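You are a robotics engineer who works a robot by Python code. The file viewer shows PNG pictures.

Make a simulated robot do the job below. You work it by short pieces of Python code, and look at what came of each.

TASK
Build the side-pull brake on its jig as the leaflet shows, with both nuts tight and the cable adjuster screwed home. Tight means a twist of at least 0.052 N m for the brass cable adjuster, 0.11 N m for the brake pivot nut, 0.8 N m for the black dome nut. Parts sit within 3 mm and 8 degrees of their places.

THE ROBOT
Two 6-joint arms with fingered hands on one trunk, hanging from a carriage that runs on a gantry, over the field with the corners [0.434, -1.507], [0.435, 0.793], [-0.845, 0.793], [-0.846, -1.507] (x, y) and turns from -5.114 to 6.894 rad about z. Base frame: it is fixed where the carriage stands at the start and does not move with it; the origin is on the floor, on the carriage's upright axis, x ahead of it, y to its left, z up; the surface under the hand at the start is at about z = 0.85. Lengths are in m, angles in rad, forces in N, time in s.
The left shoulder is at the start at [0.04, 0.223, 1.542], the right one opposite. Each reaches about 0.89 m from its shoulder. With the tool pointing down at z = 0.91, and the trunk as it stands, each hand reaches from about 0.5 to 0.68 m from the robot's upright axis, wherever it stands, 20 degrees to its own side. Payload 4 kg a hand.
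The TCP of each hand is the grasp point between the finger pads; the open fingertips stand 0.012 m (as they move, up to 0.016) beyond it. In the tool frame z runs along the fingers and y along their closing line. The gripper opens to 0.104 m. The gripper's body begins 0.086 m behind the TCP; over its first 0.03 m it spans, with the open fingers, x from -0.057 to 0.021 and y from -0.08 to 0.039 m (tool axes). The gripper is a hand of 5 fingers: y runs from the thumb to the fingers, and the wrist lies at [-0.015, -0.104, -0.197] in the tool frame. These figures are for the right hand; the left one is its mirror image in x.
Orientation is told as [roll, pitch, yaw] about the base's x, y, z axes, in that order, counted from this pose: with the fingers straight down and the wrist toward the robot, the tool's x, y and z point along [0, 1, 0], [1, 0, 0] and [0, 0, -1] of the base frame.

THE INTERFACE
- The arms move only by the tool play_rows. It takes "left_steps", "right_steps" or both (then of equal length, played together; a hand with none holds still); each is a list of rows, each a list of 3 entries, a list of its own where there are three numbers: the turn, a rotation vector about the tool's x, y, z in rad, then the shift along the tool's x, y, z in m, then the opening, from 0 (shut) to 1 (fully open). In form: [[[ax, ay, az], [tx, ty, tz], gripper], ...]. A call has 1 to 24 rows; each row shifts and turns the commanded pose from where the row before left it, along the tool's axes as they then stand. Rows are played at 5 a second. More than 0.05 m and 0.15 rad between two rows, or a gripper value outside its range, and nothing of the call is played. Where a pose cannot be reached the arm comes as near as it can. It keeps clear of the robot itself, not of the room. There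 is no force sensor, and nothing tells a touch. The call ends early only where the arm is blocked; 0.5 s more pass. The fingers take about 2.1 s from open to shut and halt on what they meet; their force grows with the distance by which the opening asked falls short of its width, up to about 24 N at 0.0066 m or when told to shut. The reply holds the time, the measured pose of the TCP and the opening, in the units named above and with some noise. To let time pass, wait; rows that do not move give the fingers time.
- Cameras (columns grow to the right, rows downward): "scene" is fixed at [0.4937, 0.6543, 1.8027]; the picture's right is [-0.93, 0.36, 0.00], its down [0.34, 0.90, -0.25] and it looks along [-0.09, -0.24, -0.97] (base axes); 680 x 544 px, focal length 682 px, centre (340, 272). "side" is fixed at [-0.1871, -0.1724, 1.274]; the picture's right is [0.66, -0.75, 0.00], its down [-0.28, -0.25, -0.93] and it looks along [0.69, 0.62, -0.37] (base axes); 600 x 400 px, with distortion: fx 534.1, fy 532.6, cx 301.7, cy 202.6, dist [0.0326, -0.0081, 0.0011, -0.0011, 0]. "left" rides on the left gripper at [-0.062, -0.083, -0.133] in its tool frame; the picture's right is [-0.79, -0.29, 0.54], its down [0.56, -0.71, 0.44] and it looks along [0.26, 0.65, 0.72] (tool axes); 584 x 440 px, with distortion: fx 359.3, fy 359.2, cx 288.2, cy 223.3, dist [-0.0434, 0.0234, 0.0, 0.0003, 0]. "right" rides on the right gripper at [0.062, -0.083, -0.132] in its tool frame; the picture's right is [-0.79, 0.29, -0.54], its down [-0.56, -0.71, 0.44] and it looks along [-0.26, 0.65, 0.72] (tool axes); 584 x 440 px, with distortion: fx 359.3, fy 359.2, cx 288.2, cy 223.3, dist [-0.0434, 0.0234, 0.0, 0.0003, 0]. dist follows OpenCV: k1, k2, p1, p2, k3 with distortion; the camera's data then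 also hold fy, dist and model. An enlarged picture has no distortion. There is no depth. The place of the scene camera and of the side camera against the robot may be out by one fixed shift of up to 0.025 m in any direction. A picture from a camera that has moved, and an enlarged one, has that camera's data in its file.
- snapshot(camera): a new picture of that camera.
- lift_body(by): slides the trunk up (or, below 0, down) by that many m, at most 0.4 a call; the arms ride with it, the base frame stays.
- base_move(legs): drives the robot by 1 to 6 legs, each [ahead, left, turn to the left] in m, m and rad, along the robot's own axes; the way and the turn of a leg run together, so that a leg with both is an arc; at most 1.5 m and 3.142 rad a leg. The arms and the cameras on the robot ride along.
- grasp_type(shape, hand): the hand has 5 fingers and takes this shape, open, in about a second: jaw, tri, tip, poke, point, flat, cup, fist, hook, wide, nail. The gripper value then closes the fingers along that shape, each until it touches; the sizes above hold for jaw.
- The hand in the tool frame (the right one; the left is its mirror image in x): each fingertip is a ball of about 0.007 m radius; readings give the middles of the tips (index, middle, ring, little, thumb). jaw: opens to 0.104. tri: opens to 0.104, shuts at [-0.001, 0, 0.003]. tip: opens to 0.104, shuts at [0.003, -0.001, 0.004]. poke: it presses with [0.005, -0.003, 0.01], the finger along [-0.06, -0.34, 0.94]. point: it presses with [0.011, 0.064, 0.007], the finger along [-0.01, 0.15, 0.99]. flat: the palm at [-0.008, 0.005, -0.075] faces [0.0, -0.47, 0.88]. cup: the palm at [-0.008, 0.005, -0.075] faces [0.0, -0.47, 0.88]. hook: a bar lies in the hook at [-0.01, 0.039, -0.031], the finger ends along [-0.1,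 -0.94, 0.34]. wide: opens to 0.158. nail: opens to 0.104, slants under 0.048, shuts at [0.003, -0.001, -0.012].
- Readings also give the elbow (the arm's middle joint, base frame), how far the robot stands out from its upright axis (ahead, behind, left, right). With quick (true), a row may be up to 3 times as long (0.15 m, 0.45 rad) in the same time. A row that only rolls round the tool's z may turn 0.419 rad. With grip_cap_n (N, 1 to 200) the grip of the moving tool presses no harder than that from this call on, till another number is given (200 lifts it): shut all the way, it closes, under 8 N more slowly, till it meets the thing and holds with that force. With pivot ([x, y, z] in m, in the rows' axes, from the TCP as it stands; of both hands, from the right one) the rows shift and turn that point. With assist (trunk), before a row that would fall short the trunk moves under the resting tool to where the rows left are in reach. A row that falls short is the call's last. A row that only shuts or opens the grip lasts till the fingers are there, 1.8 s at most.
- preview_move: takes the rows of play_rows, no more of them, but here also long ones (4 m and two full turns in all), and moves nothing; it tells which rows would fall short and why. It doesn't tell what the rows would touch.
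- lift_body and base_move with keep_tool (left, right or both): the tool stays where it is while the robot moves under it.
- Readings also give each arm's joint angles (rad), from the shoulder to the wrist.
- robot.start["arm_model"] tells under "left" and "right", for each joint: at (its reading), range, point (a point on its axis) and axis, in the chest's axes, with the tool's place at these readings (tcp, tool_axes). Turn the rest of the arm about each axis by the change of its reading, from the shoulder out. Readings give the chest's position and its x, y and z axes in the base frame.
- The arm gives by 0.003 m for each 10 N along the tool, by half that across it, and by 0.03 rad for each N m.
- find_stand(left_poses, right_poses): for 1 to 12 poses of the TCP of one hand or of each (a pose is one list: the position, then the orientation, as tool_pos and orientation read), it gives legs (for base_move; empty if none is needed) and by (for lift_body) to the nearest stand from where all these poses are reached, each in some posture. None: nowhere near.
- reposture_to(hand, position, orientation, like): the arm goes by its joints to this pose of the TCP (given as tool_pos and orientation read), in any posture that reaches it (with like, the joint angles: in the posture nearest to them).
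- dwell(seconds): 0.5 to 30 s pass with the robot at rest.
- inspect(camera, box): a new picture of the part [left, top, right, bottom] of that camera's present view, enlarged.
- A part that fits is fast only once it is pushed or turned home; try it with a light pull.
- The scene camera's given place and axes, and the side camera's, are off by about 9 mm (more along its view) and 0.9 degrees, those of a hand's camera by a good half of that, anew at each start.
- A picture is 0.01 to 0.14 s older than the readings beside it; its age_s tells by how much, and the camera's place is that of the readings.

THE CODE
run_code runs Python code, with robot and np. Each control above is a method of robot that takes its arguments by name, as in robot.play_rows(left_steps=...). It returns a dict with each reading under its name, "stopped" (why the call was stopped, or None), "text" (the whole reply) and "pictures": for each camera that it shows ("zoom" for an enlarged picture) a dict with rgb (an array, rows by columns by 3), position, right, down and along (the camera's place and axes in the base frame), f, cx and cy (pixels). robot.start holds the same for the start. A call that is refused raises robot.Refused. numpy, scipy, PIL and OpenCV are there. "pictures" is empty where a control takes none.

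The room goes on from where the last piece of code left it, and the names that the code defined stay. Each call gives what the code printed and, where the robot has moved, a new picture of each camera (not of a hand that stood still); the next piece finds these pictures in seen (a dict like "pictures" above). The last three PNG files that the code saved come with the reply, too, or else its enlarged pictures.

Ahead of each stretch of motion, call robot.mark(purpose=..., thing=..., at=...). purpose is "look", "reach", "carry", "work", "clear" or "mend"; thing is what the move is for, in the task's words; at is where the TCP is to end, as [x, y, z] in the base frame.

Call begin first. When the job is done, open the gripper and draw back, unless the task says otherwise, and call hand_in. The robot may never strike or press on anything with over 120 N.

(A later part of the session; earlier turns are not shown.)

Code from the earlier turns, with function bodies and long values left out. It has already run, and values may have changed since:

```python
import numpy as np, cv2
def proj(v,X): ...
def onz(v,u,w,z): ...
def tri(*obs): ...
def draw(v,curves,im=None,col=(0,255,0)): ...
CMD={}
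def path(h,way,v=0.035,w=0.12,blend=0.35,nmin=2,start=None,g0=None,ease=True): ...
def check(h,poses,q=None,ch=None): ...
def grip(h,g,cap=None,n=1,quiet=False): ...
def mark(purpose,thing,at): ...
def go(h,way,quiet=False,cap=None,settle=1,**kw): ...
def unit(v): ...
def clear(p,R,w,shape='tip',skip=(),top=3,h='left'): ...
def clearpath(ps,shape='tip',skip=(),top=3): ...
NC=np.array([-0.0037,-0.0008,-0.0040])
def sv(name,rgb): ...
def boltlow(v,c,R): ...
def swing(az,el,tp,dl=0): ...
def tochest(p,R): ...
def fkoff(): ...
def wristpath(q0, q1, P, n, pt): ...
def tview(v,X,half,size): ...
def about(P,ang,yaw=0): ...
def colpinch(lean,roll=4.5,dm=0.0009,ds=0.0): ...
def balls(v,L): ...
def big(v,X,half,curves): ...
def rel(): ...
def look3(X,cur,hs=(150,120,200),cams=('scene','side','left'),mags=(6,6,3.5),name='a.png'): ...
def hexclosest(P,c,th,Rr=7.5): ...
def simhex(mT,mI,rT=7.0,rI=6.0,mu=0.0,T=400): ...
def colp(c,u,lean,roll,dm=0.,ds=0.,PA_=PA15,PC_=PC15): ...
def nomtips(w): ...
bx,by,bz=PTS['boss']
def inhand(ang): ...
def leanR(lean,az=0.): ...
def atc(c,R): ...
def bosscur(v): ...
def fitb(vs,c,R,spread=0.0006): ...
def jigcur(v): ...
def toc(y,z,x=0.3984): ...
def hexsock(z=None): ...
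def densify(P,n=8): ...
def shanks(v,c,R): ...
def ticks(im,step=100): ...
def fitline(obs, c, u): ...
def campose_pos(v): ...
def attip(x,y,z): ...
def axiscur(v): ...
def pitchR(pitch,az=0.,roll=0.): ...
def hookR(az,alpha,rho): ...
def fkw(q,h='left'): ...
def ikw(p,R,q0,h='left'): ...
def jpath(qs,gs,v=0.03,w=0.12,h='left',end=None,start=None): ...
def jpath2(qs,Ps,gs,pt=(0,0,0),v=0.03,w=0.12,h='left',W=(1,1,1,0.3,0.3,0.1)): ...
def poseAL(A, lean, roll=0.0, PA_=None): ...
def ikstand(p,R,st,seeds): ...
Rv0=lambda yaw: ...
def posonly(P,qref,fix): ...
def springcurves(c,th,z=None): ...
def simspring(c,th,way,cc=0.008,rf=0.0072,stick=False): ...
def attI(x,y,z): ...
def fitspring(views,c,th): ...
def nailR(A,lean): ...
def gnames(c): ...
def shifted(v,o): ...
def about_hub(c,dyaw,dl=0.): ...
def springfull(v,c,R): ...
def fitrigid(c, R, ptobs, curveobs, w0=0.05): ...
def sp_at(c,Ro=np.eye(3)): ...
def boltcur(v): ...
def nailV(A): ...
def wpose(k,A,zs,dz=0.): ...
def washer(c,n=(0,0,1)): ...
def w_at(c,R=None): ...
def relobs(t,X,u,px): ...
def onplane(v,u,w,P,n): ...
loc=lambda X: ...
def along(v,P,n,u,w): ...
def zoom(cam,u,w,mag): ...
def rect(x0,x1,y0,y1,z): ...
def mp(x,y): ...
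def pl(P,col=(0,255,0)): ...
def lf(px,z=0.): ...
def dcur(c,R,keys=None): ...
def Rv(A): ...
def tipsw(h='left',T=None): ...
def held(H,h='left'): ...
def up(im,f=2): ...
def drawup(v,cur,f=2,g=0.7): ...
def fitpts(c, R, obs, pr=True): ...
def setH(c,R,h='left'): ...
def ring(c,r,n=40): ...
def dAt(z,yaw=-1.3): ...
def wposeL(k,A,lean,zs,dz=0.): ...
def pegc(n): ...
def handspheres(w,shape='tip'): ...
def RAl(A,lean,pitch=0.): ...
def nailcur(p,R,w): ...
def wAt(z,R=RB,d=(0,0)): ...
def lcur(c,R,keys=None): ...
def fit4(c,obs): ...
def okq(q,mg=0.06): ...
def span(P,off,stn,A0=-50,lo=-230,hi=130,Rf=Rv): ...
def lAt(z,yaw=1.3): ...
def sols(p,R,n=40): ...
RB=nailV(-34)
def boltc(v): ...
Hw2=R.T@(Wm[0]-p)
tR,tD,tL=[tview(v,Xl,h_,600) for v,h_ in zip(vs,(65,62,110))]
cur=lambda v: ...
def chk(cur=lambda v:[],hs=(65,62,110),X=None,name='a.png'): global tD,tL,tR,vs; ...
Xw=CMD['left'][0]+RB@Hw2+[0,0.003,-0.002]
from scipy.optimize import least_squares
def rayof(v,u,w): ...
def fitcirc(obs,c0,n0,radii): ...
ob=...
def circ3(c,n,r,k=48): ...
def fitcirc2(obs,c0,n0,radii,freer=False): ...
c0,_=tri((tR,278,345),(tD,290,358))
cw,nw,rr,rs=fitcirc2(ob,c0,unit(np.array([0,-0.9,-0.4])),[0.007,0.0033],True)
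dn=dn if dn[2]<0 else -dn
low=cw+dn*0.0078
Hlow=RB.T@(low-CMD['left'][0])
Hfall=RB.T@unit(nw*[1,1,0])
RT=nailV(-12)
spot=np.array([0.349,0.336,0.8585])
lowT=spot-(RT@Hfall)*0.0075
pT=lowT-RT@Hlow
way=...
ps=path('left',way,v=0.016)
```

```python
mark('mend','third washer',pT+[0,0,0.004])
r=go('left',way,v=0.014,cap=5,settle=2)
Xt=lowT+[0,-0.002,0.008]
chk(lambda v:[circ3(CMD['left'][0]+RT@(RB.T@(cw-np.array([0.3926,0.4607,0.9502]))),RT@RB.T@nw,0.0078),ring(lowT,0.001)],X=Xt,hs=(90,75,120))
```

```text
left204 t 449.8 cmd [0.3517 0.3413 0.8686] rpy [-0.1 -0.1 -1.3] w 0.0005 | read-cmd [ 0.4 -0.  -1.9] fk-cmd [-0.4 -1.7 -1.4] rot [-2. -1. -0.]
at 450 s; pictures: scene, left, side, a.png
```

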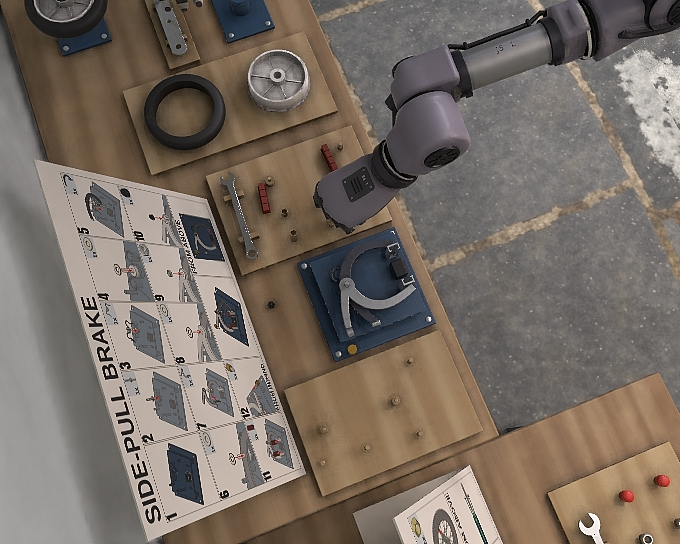

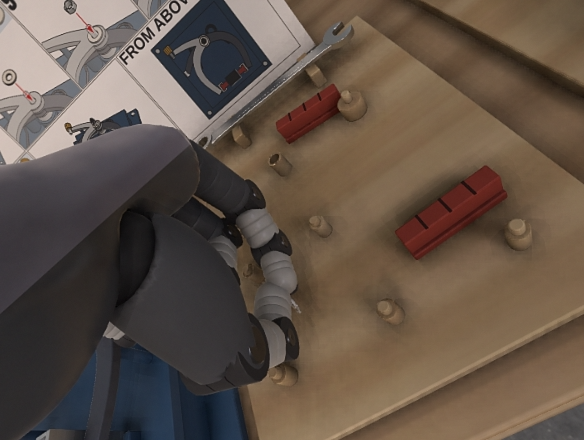

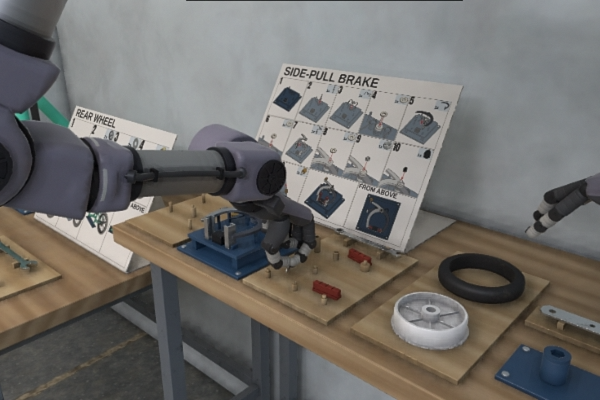

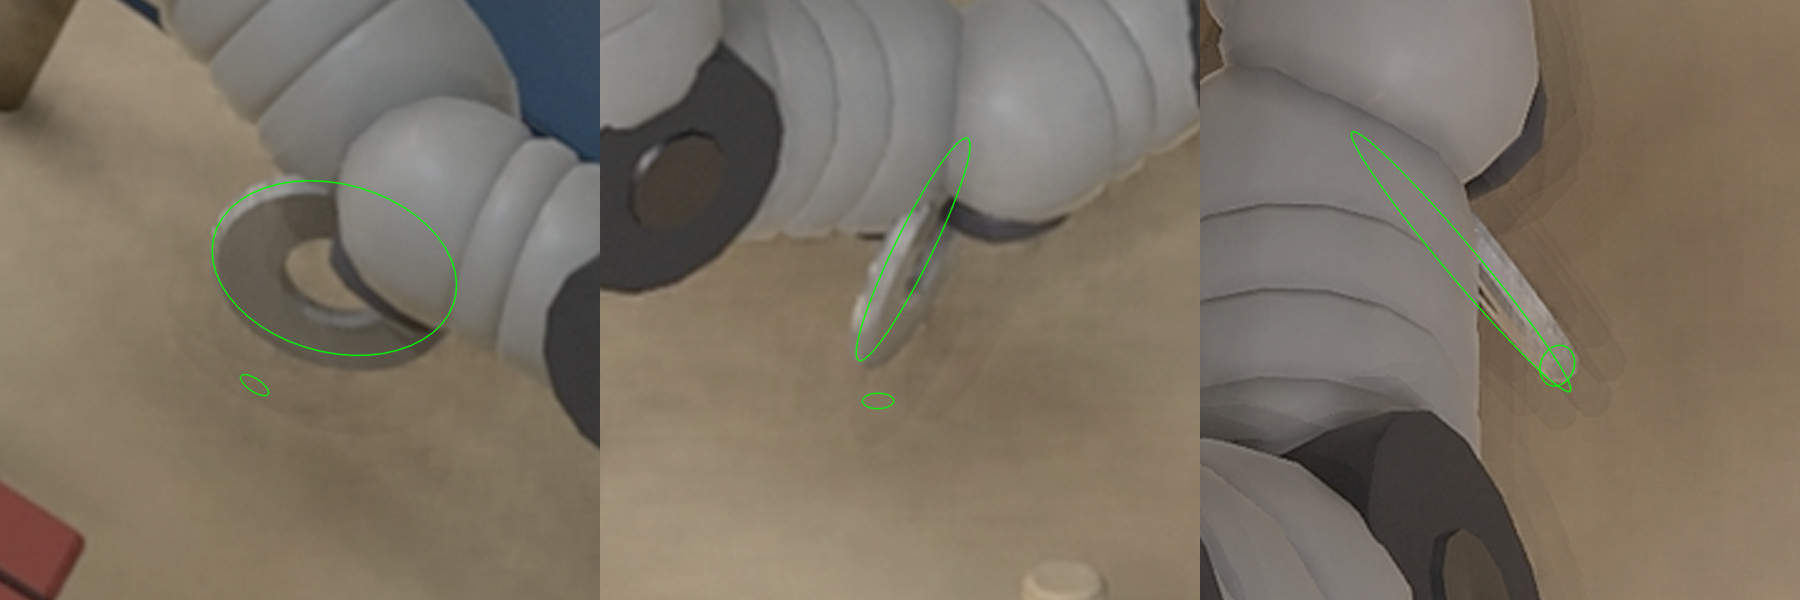

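```python
mark('mend','third washer',pT+[0,0,0.0008])
r=go('left',[(pT+[0,0,0.0008],RT,0.0)],v=0.003,cap=5,settle=1)
r=grip('left',0.26,cap=5,n=2)
chk(lambda v:[ring(spot+[0,0,0.0015],0.0078)],X=spot+[0,0,0.004],hs=(110,95,160))
```

```text
left205 t 450.9 cmd [0.3517 0.3413 0.8654] rpy [-0.1 -0.2 -1.1] w 0.0005 | read-cmd [ 0.6  1.8 -1. ] fk-cmd [-0.  -1.5  0.1] rot [-1. -4.  2.] 
left206 t 452.7 cmd [0.3517 0.3413 0.8654] rpy [-0.1 -0.1 -1.3] w 0.0282 | read-cmd [ 0.5  1.9 -1. ] fk-cmd [-0.  -1.5  0.1] rot [-2. -1. -1.]
at 453 s; pictures: scene, left, side, a.png
```

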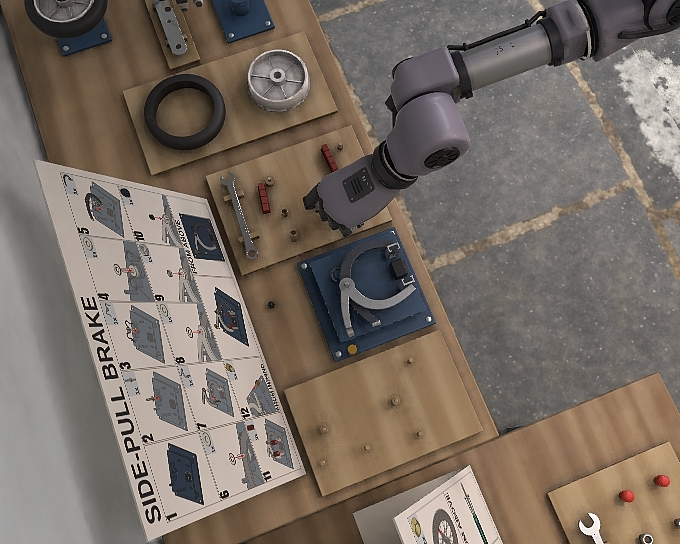

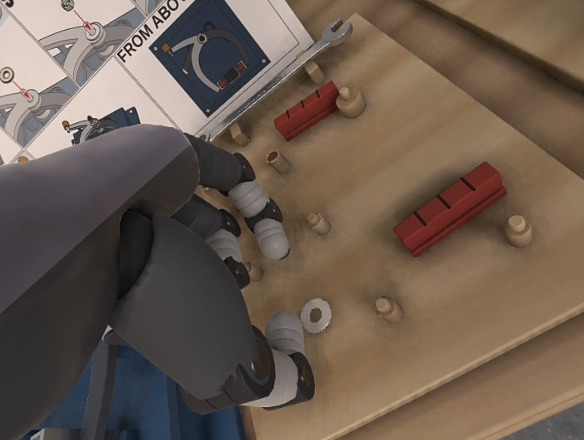

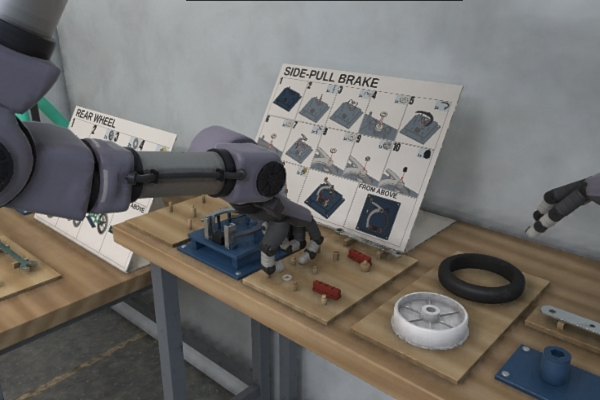

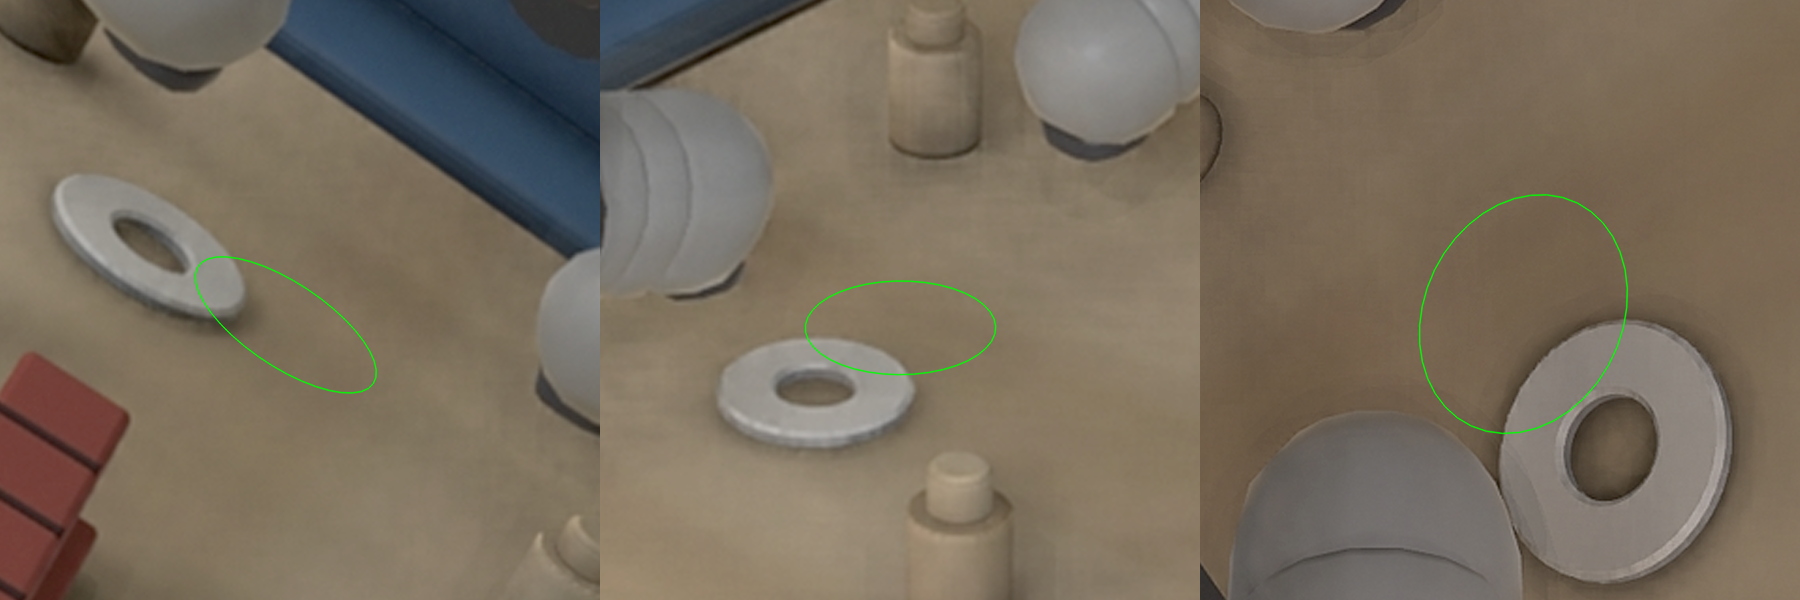

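```python
Wm,res=tri((tR,150,244),(tD,215,387),(tL,412,448)); print(Wm,res)
print(onz(tL,412,448,0.860),onz(tR,150,244,0.860),onz(tD,215,387,0.860))
Ni,res=tri((tR,182,90),(tD,495,157)); print('index nail',Ni,res)
Nt,res=tri((tR,555,400),(tD,102,298)); print('thumb nail',Nt,res)
p,R=CMD['left']; print('model nail centre',p+R@NC, (Ni+Nt)/2)
for A in (-30,-20,-12,0,10,20,30):
    Rn=nailV(A); pn=np.array([Wm[0],Wm[1],0.8585])-Rn@NC
    print(A,clear(pn,Rn,0.027,'nail',skip=('trayA',)), [np.round(q,2) for q in sols(pn,Rn)][:1])
```

```text
[0.3374 0.334  0.86  ] [0.14 0.43 0.38]
[0.3375 0.3337 0.86  ] [0.3375 0.3341 0.86  ] [0.3371 0.3344 0.86  ]
index nail [0.3373 0.3039 0.8891] [2.53 2.53]
thumb nail [0.368  0.3775 0.8442] [4.3 4.3]
model nail centre [0.3508 0.3376 0.8694] [0.3526 0.3407 0.8667]
-30 [(-5.5, 'index', 'peg2'), (2.8, 'thumb', 'peg0'), (7.4, 'thumb', 'table')] [array([-0.61,  0.36,  1.98,  0.5 , -0.72, -0.32])]
-20 [(-2.0, 'index', 'peg2'), (6.6, 'thumb', 'peg0'), (7.4, 'thumb', 'table')] [array([-0.62,  0.28,  1.97,  0.3 , -0.7 , -0.11])]
-12 [(2.8, 'index', 'peg2'), (7.4, 'thumb', 'table'), (7.5, 'index', 'table')] [array([-0.62,  0.22,  1.96,  0.14, -0.69,  0.07])]
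0 [(7.4, 'thumb', 'table'), (7.5, 'index', 'table'), (8.7, 'index', 'peg1')] [array([-0.62,  0.14,  1.94, -0.09, -0.69,  0.33])]
10 [(2.3, 'index', 'peg1'), (7.4, 'thumb', 'table'), (7.5, 'index', 'table')] [array([-0.61,  0.07,  1.91, -0.27, -0.72,  0.55])]
20 [(-3.0, 'index', 'peg1'), (7.4, 'thumb', 'peg3'), (7.4, 'thumb', 'table')] [array([-0.59,  0.02,  1.88, -0.43, -0.77,  0.76])]
30 [(-4.5, 'index', 'peg1'), (2.1, 'thumb', 'peg3'), (7.4, 'thumb', 'table')] [array([-0.56, -0.04,  1.86, -0.57, -0.84,  0.95])]
at 453 s; pictures: none, as the robot has not moved
```

```python
Ni,res=tri((tR,555,400),(tD,495,157)); print('index nail',Ni,res)
Nt,res=tri((tR,182,90),(tD,102,298)); print('thumb nail',Nt,res)
print('model nail centre',p+R@NC, (Ni+Nt)/2)
RN=nailV(-2); pn=np.array([Wm[0],Wm[1],0.8585])-RN@NC
way=[(pn+[0.003,0.001,0.008],RN,0.26),(pn+[0,0,0.004],RN,0.26)]
ps=path('left',way,v=0.01); print(clearpath(ps,'nail',skip=('trayA','table')))
mark('mend','third washer',pn+[0,0,0.004])
r=go('left',way,v=0.008,settle=2)
chk(lambda v:nailcur(*CMD['left'],0.027)+[ring(Wm,0.0078)],X=Wm+[0,0,0.003],hs=(130,115,200))
```

```text
index nail [0.3692 0.3328 0.8692] [0.3 0.3]
thumb nail [0.3332 0.3434 0.8675] [0.96 0.96]
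model nail centre [0.3508 0.3376 0.8694] [0.3512 0.3381 0.8683]
[(8.1, 'thumb', 'peg0', 0), (9.5, 'index', 'peg2', 3), (9.8, 'index', 'peg1', 2)]
left207 t 454.2 cmd [0.3376 0.3378 0.8585] rpy [-0.3 -0.2  8.9] w 0.0282 | read-cmd [-1.6  0.2 -0.6] fk-cmd [-0.1 -0.8 -0.1] rot [-5. -4.  3.]
at 454 s; pictures: scene, left, side, a.png
```

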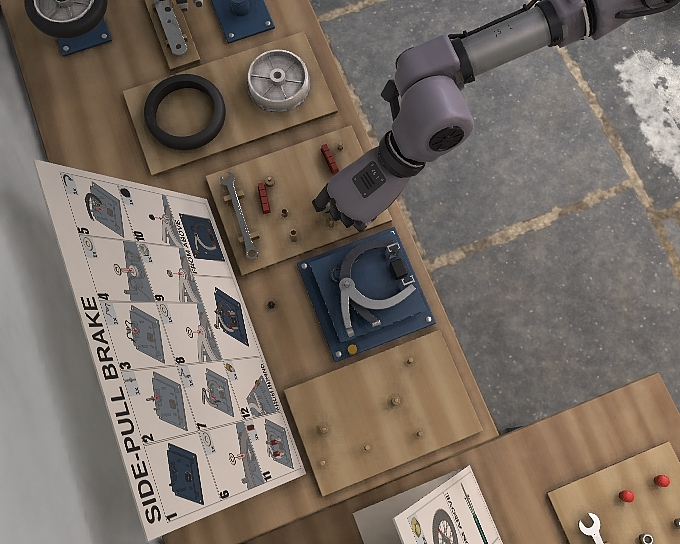

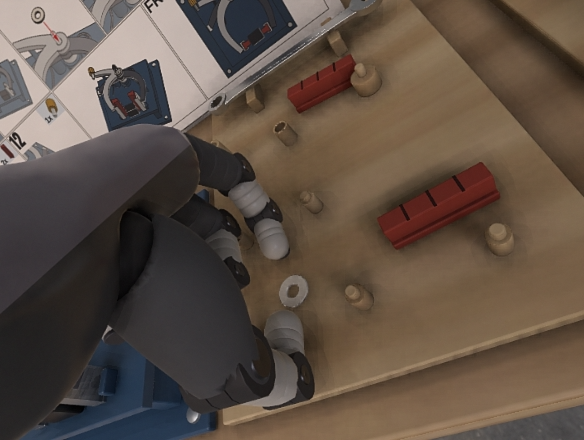

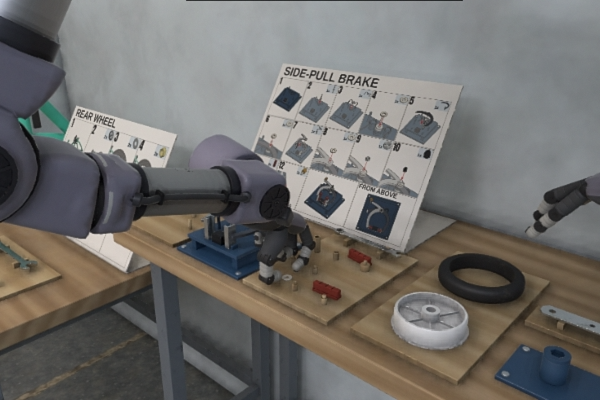

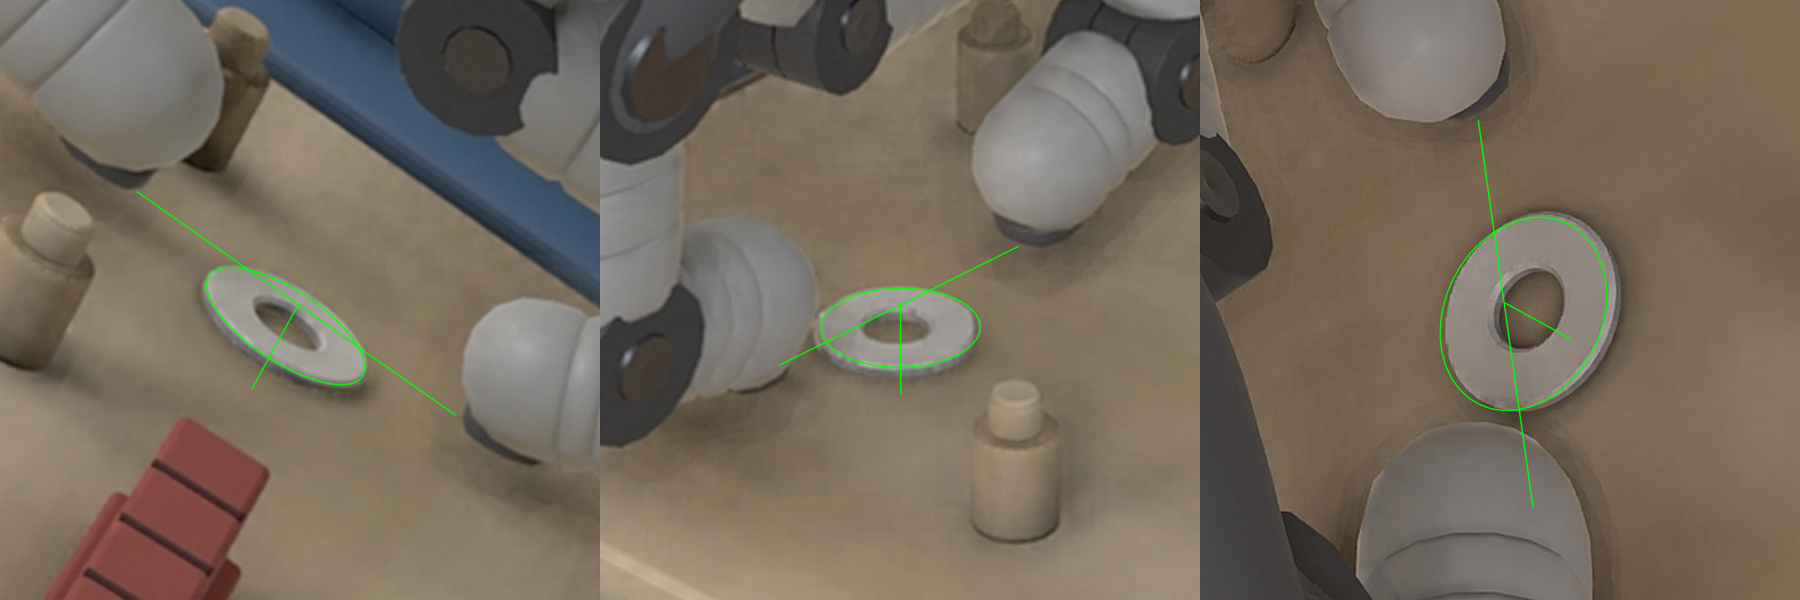

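```python
Nt,res=tri((tR,128,187),(tD,155,388)); print('thumb nail',Nt,res)
Ni,res=tri((tR,497,450),(tD,435,243)); print('index nail',Ni,res)
p,R=CMD['left']; print('model nail centre',p+R@NC, (Ni+Nt)/2, Wm)
print('washer in left view', onz(tL,329,309,0.860))
```

```text
thumb nail [0.3196 0.3367 0.8605] [0.76 0.76]
index nail [0.3584 0.3354 0.8606] [0.35 0.35]
model nail centre [0.3374 0.334  0.8625] [0.339  0.3361 0.8606] [0.3374 0.334  0.86  ]
washer in left view [0.3373 0.3333 0.86  ]
at 454 s; pictures: none, as the robot has not moved
```

```python
pn2=np.array([Wm[0]-0.0004,Wm[1]-0.0009,0.8575])-RN@NC
mark('mend','third washer',pn2)
r=go('left',[(pn2+[0,0,0.0025],RN,0.26),(pn2,RN,0.26)],v=0.003,settle=1)
r=grip('left',0.0,cap=5,n=2)
r=go('left',[(pn2+[0,0,0.016],RN,0.0)],v=0.006,cap=5,settle=1)
Xw=CMD['left'][0]+RN@Hw2
chk(lambda v:[ring(Xw,0.0078),ring(Xw,0.0035)],X=Xw,hs=(80,70,130))
```

```text
left208 t 455.3 cmd [0.3372 0.3369 0.8535] rpy [-0.3 -0.2  8.9] w 0.0283 | read-cmd [-0.8  0.3 -0.5] fk-cmd [ 0.4 -1.1  0.6] rot [-5. -4.  3.] 
left209 t 457.2 cmd [0.3372 0.3369 0.8535] rpy [-0.3 -0.2  8.9] w 0.0069 | read-cmd [-0.5  0.5 -0.2] fk-cmd [ 0.4 -1.1  0.6] rot [-5. -4.  3.] 
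left210 t 458.6 cmd [0.3372 0.3369 0.8695] rpy [-0.3 -0.1  8.9] w 0.0063 | read-cmd [-0.6  1.4 -1.1] fk-cmd [-0.2 -0.8 -0.4] rot [-6. -2.  3.]
at 459 s; pictures: scene, left, side, a.png
```

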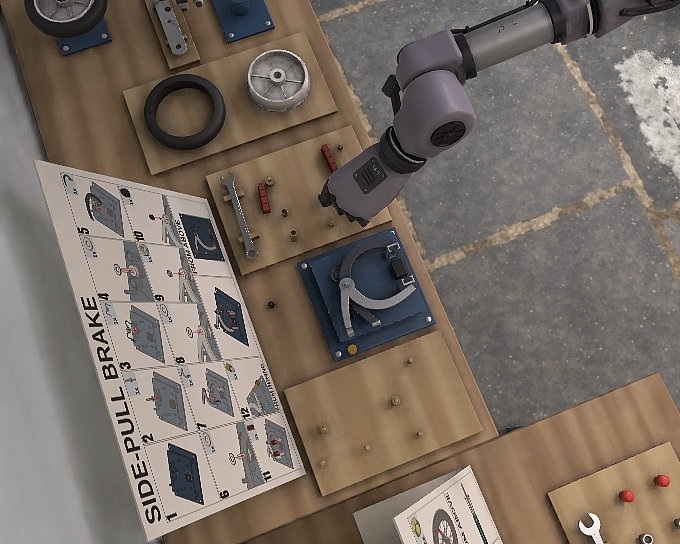

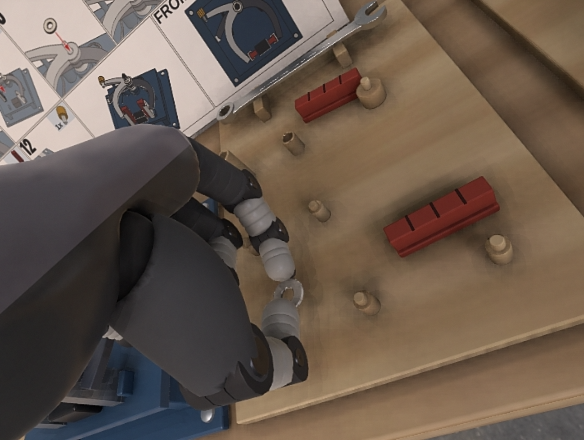

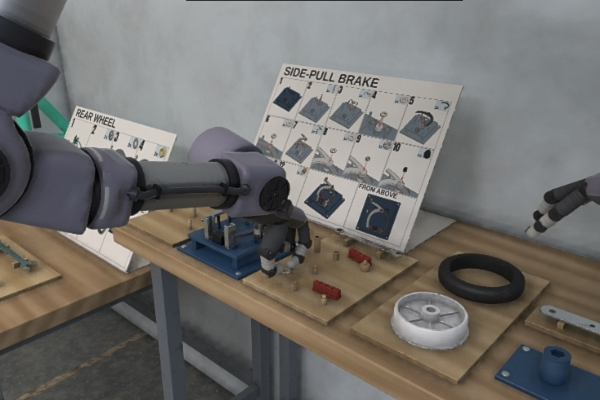

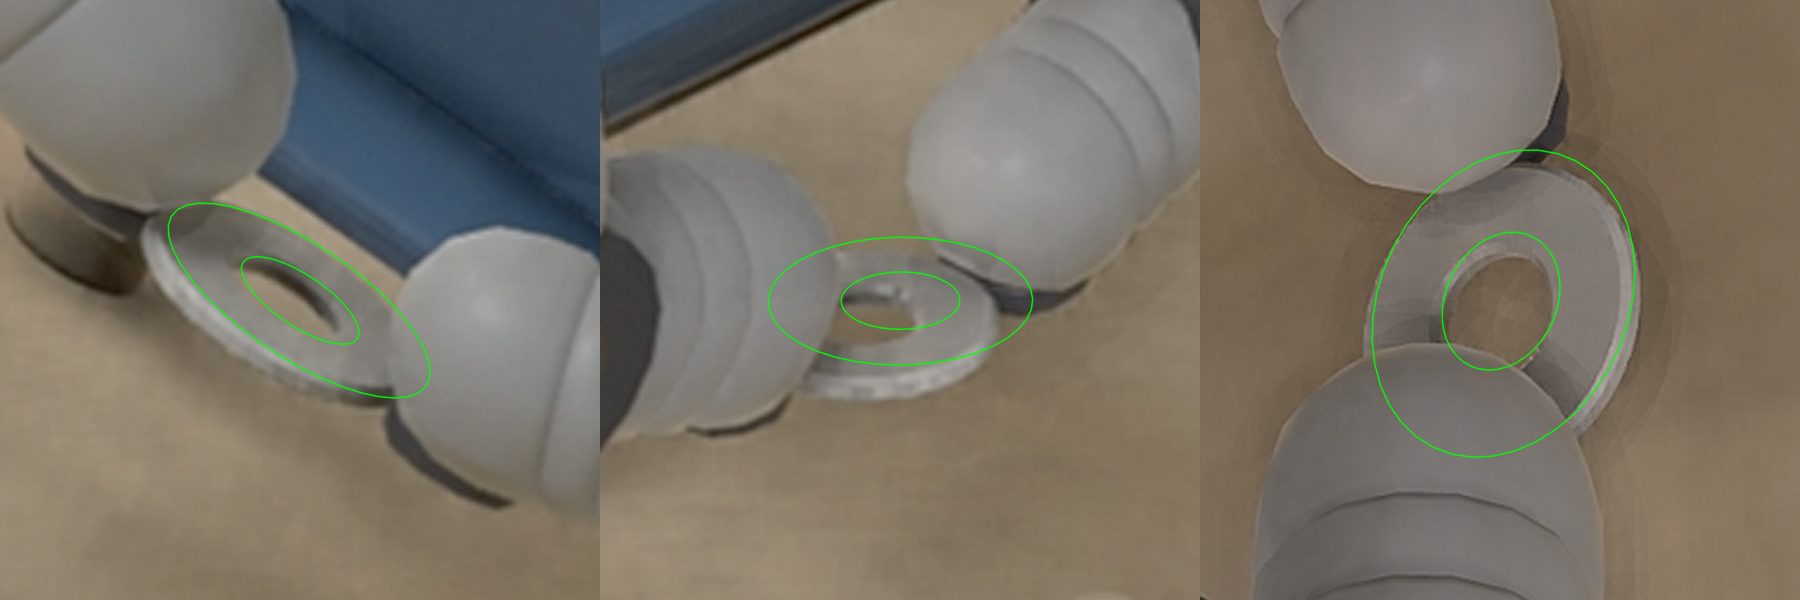

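```python
c0,res=tri((tR,288,299),(tD,268,312),(tL,297,320)); print(c0,res)
ob=[(tR,160,235,0),(tR,190,300,0),(tR,260,355,0),(tR,340,387,0),(tR,280,222,0),(tR,360,275,0),(tR,242,263,1),(tR,338,336,1),(tR,305,285,1),(tR,275,310,1)]
ob+=[(tD,u-600,w,k) for u,w,k in [(995,310,0),(960,350,0),(880,376,0),(820,375,0),(880,252,0),(920,310,1),(880,287,1),(870,340,1)]]
ob+=[(tL,u-1200,w,k) for u,w,k in [(1620,290,0),(1590,200,0),(1530,172,0),(1600,375,0),(1372,300,0),(1410,222,0),(1552,300,1),(1510,252,1),(1440,315,1)]]
cw,nw,rr,rs=fitcirc2(ob,c0,np.array([0,0,1.]),[0.0078,0.0034],True)
print(cw,nw,rr,rs,'tilt',np.degrees(np.arccos(abs(nw[2]))))
p,R=CMD['left']; print('H',R.T@(cw-p),R.T@nw)
sv('a.png',np.hstack([draw(v,[circ3(cw,nw,rr[0]),circ3(cw,nw,rr[1])]) for v in (tR,tD,tL)]))
```

```text
[0.3337 0.3338 0.8746] [0.04 0.47 0.47]
[0.3339 0.3339 0.8746] [-0.0265 -0.0156  0.9995] [0.0077 0.0032] [ 1.  6.  5.  1.  7.  4.  0.  3.  4.  7. 12.  9.  1.  5.  8. 12.  6.  3.  2.  7.  5.  5.  2.  4.  9. 10.  2.] tilt 1.7623934317286143
H [-0.0025 -0.0037 -0.0051] [-0.0114 -0.0286 -0.9995]
at 459 s; pictures: a.png
```

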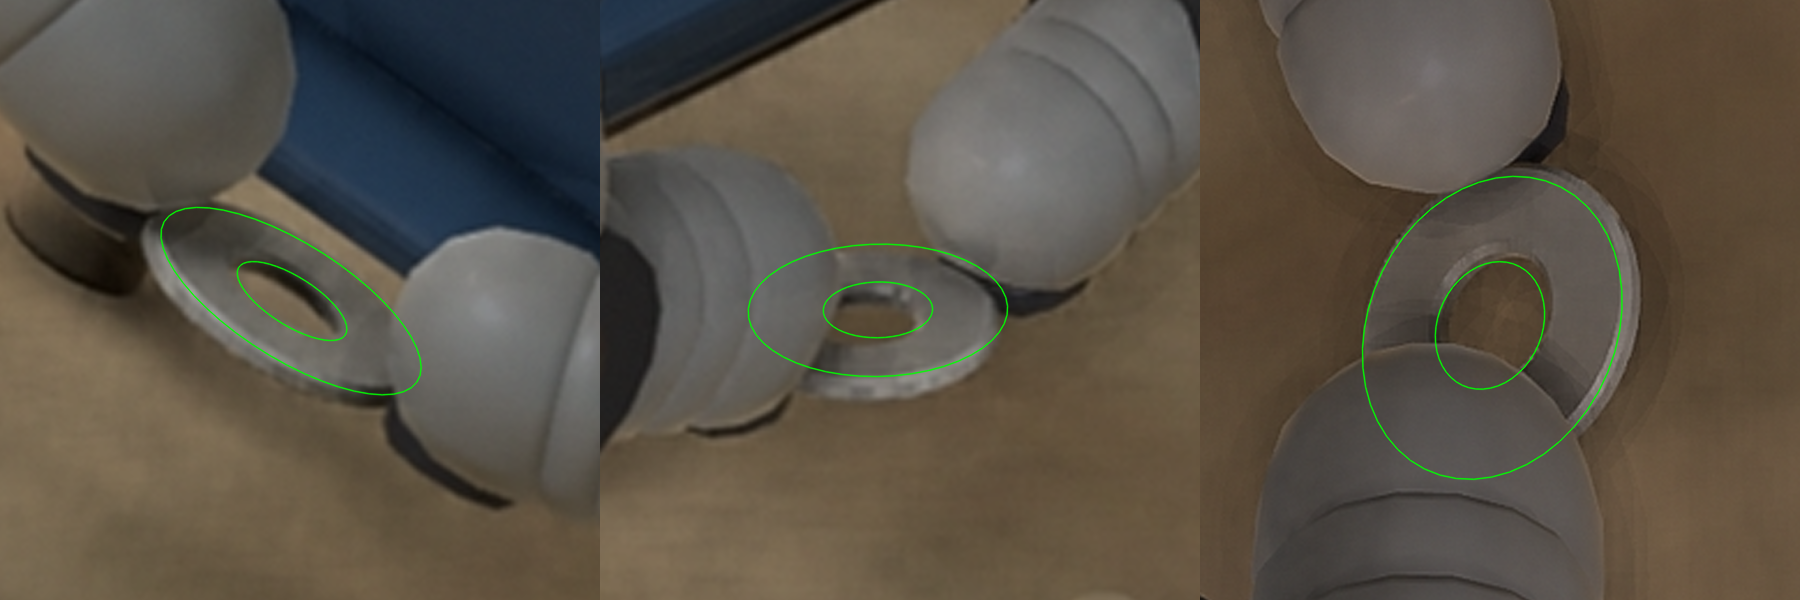

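```python
Hw2=np.array([-0.0028,-0.0037,-0.0053])
RB=nailV(-30)
pH=wAt(0.9322,RB,(0.0005,0.0))
p0=CMD['left'][0].copy()
way=[(p0+[0.002,0.003,0.03],RN,0.0),(np.array([0.36,0.385,0.937]),nailV(-14),0.0),(pH[0]+[-0.004,-0.012,0.010],RB,0.0),(pH[0]+[0,0,0.004],RB,0.0),pH]
ps=path('left',way,v=0.016); print(len(ps),clearpath(ps,'nail',skip=('trayA','bolt')))
print(check('left',ps)[0][:,4].round(2))
mark('carry','third washer',pH[0])
r=go('left',way,v=0.016,cap=5,settle=2)
Xl=np.array([bx,by,0.928])
def wcur(v):
    c=CMD['left'][0]+CMD['left'][1]@Hw2
    return [ring(c,0.0078),ring(c,0.0033)]+boltc(v)
chk(wcur,X=Xl)
```

```text
14 [(14.0, 'thumb', 'lt0', 13), (15.1, 'thumb', 'lt1', 13), (15.6, 'thumb', 'hub', 13)]
[-0.75 -0.78 -0.81 -0.82 -0.82 -0.8  -0.76 -0.71 -0.66 -0.61 -0.58 -0.55 -0.55 -0.56]
left211 t 461.9 cmd [0.3997 0.4638 0.9269] rpy [ -0.1  -0.2 -19. ] w 0.0063 | read-cmd [-0.7  1.3 -0.3] fk-cmd [ 0.2 -0.7  0.5] rot [-2. -3.  4.]
at 462 s; pictures: scene, left, side, a.png
```

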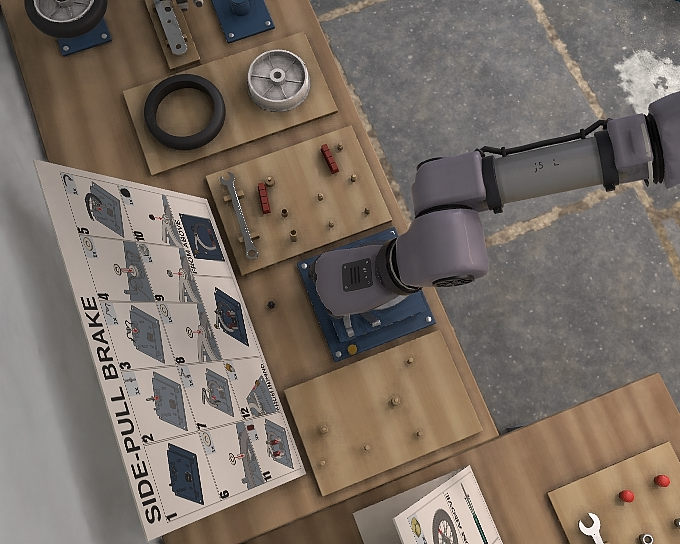

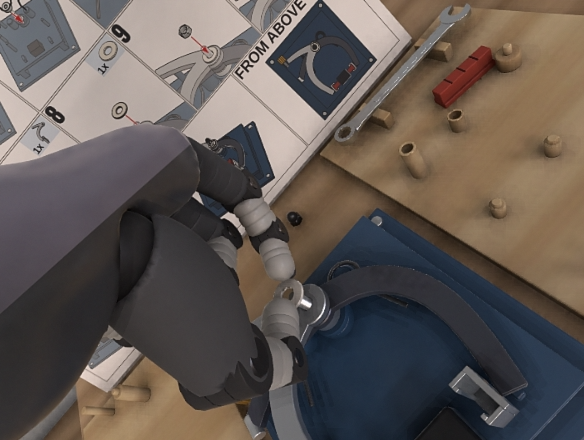

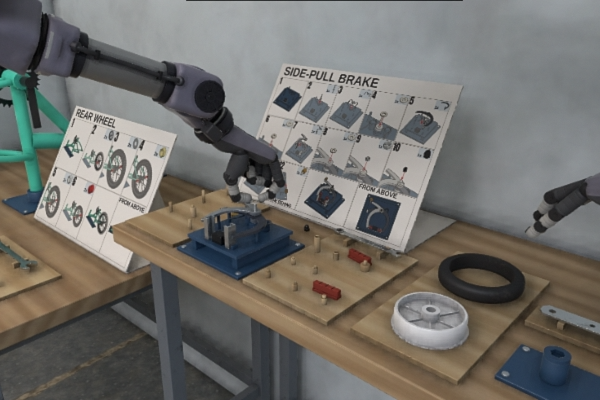

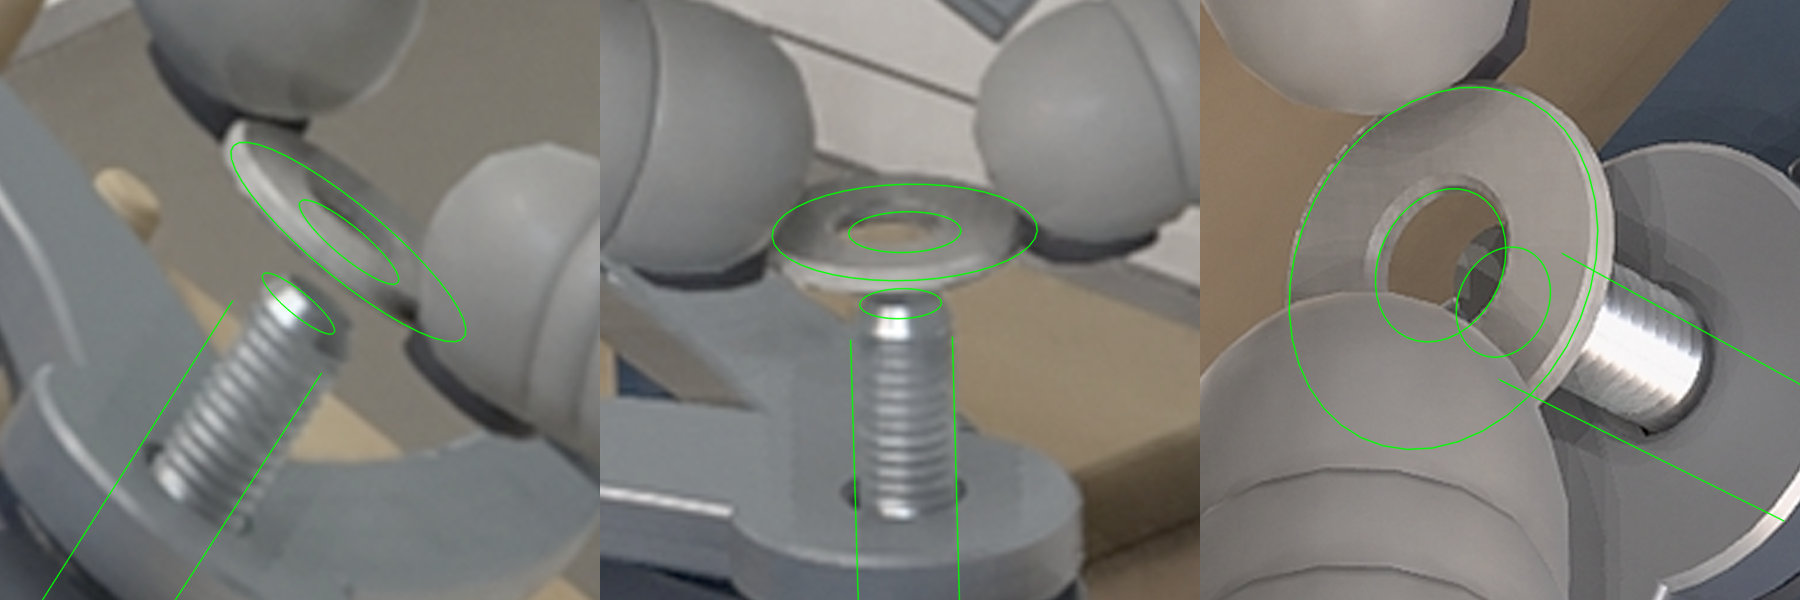

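```python
Wc,res=tri((tR,346,226),(tD,296,226),(tL,237,252)); print(Wc,res)
Bt,res=tri((tR,320,308),(tD,300,305),(tL,300,283)); print(Bt,res)
print((Wc-Bt)*1000)
sv('b.png',np.hstack([draw(v,[ring(Wc,0.0078),ring(Wc,0.0033),ring(Wc-[0,0,0.0015],0.0033),ring(Bt,0.0023),ring(Bt-[0,0,0.0015],0.003),ring(Bt-[0,0,0.012],0.003)]) for v in (tR,tD,tL)]))
```

```text
[0.3947 0.4621 0.9329] [0.1  0.34 0.41]
[0.3954 0.4623 0.9279] [0.63 0.66 0.36]
[-0.6709 -0.2293  5.0069]
at 462 s; pictures: b.png
```

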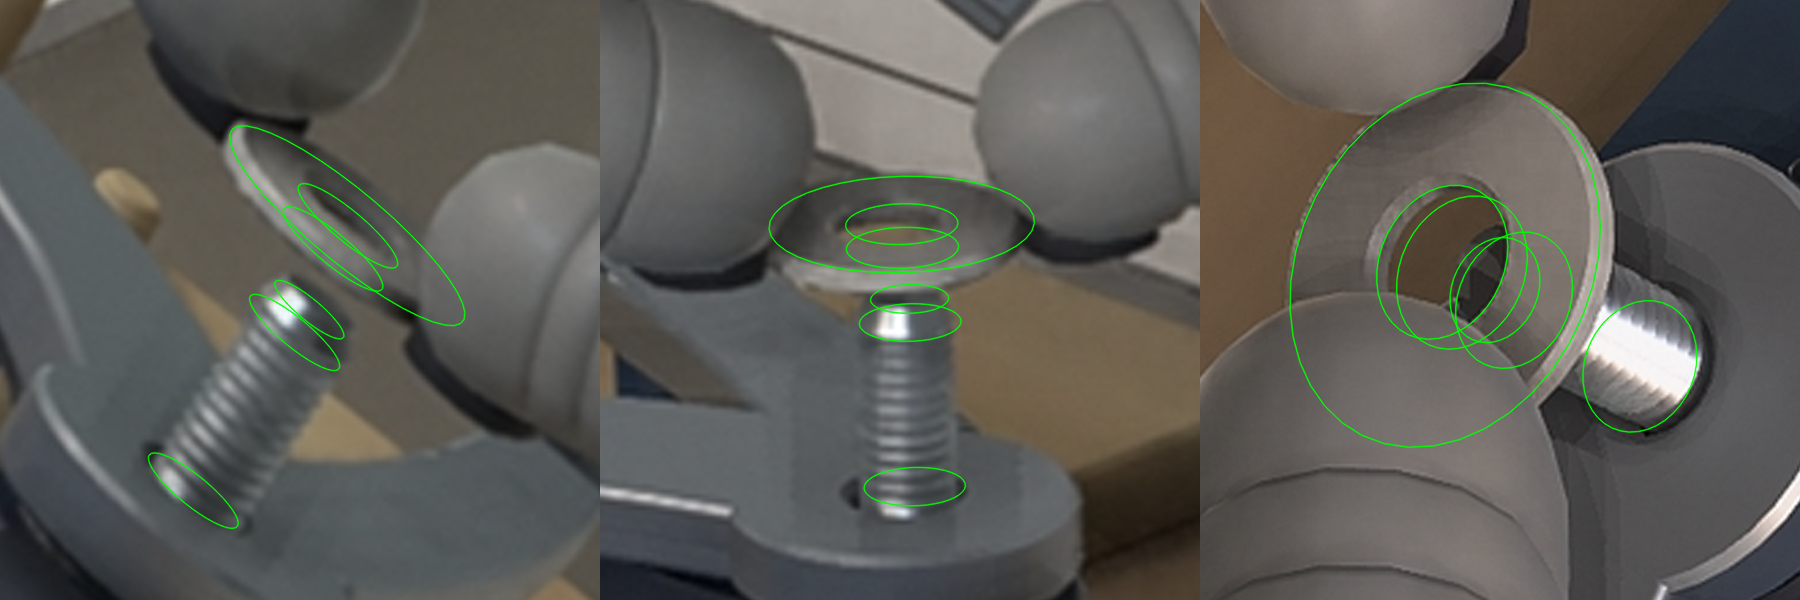

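```python
dd=np.array([0.0014,0.0004])
mark('carry','third washer',wAt(0.9297,RB,dd)[0])
r=go('left',[wAt(0.9312,RB,dd),wAt(0.9297,RB,dd)],v=0.002,cap=5,settle=2)
chk(lambda v:[],X=Xl,hs=(48,45,85))
```

```text
left212 t 463.2 cmd [0.4006 0.4642 0.9244] rpy [ -0.1  -0.2 -19. ] w 0.0063 | read-cmd [-0.6  2.  -0.6] fk-cmd [ 0.  -0.4  0.2] rot [-2. -3.  4.]
at 463 s; pictures: scene, side, a.png
```

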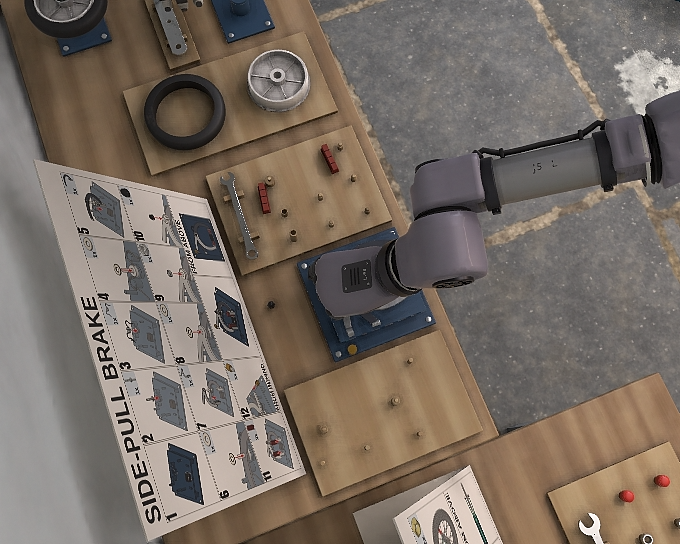

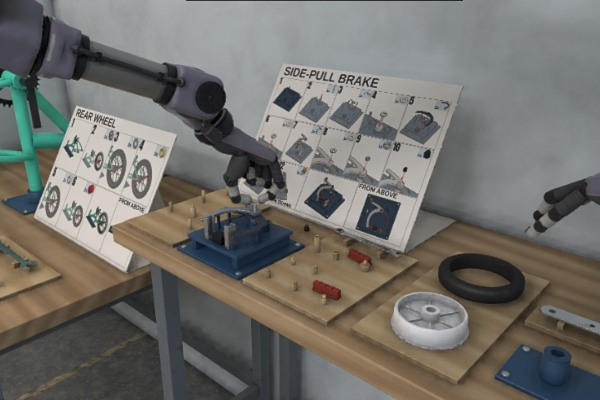

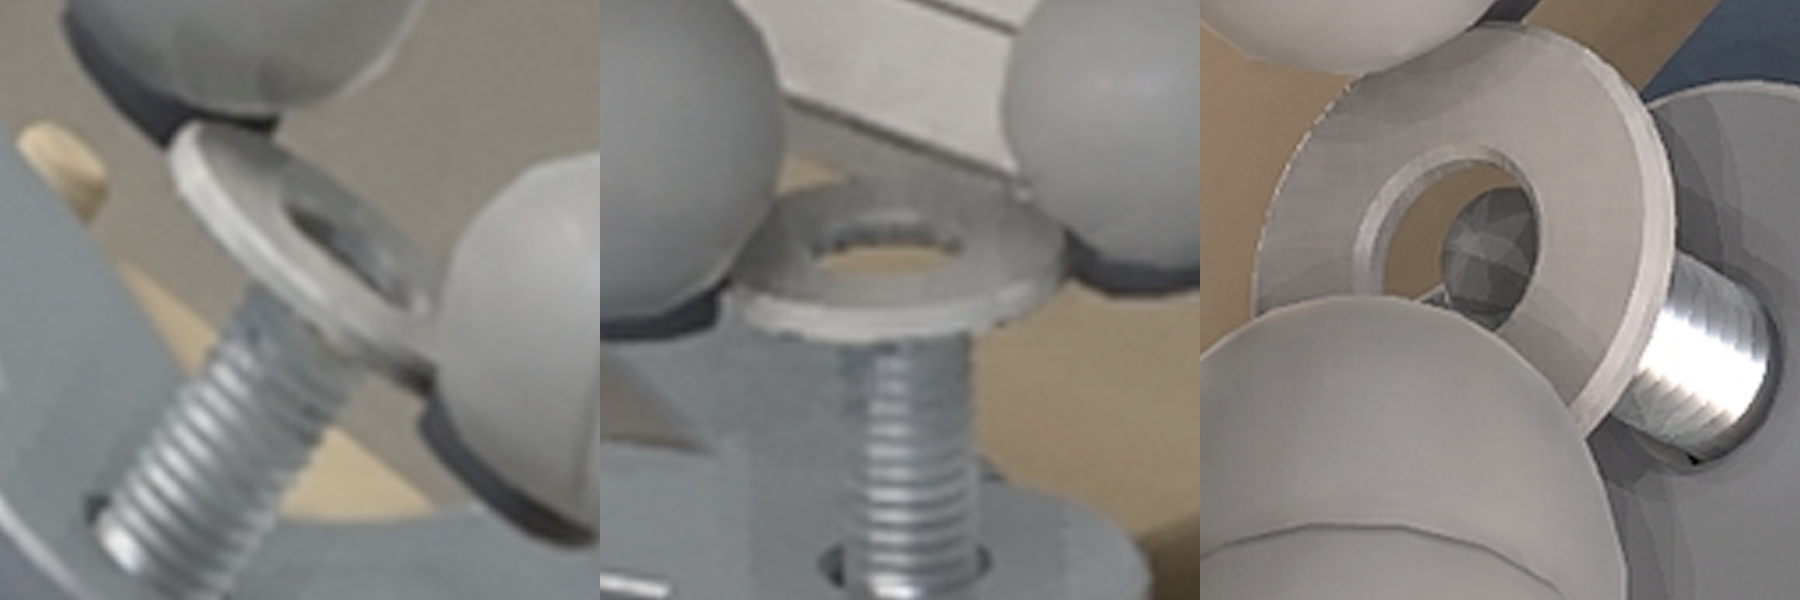

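```python
def reloff(pairs,X):
    # pairs: (view,(u,w) of thing A,(u,w) of thing B) -> A-B in 3D
    A=[];b=[]
    for v,a_,b_ in pairs:
        J=np.array([(np.array(proj(v,X+e*0.001))-np.array(proj(v,X))) for e in np.eye(3)]).T
        s=np.linalg.norm(J)/2**.5
        A.append(J/s); b.append((np.array(a_)-np.array(b_))/s)
    A=np.vstack(A); b=np.concatenate(b); x=np.linalg.lstsq(A,b,rcond=None)[0]
    return x,np.round(A@x-b,2)
print(reloff([(tR,(350,255),(318,312)),(tD,(290,247),(304,303)),(tL,(248,253),(302,258))],Xl))
sv('b.png',np.hstack([draw(v,[ring(np.array([bx+0.0007,by,z]),0.003) for z in (0.9155,0.921,0.9265)]+[ring(np.array([bx+0.0007,by,0.9305]),r_) for r_ in (0.0033,0.0078)]) for v in (tR,tD,tL)]))
```

```text
(array([-0.1011,  0.6676,  2.4626]), array([ 0.01,  0.01,  0.  , -0.03,  0.03,  0.02]))
at 463 s; pictures: b.png
```

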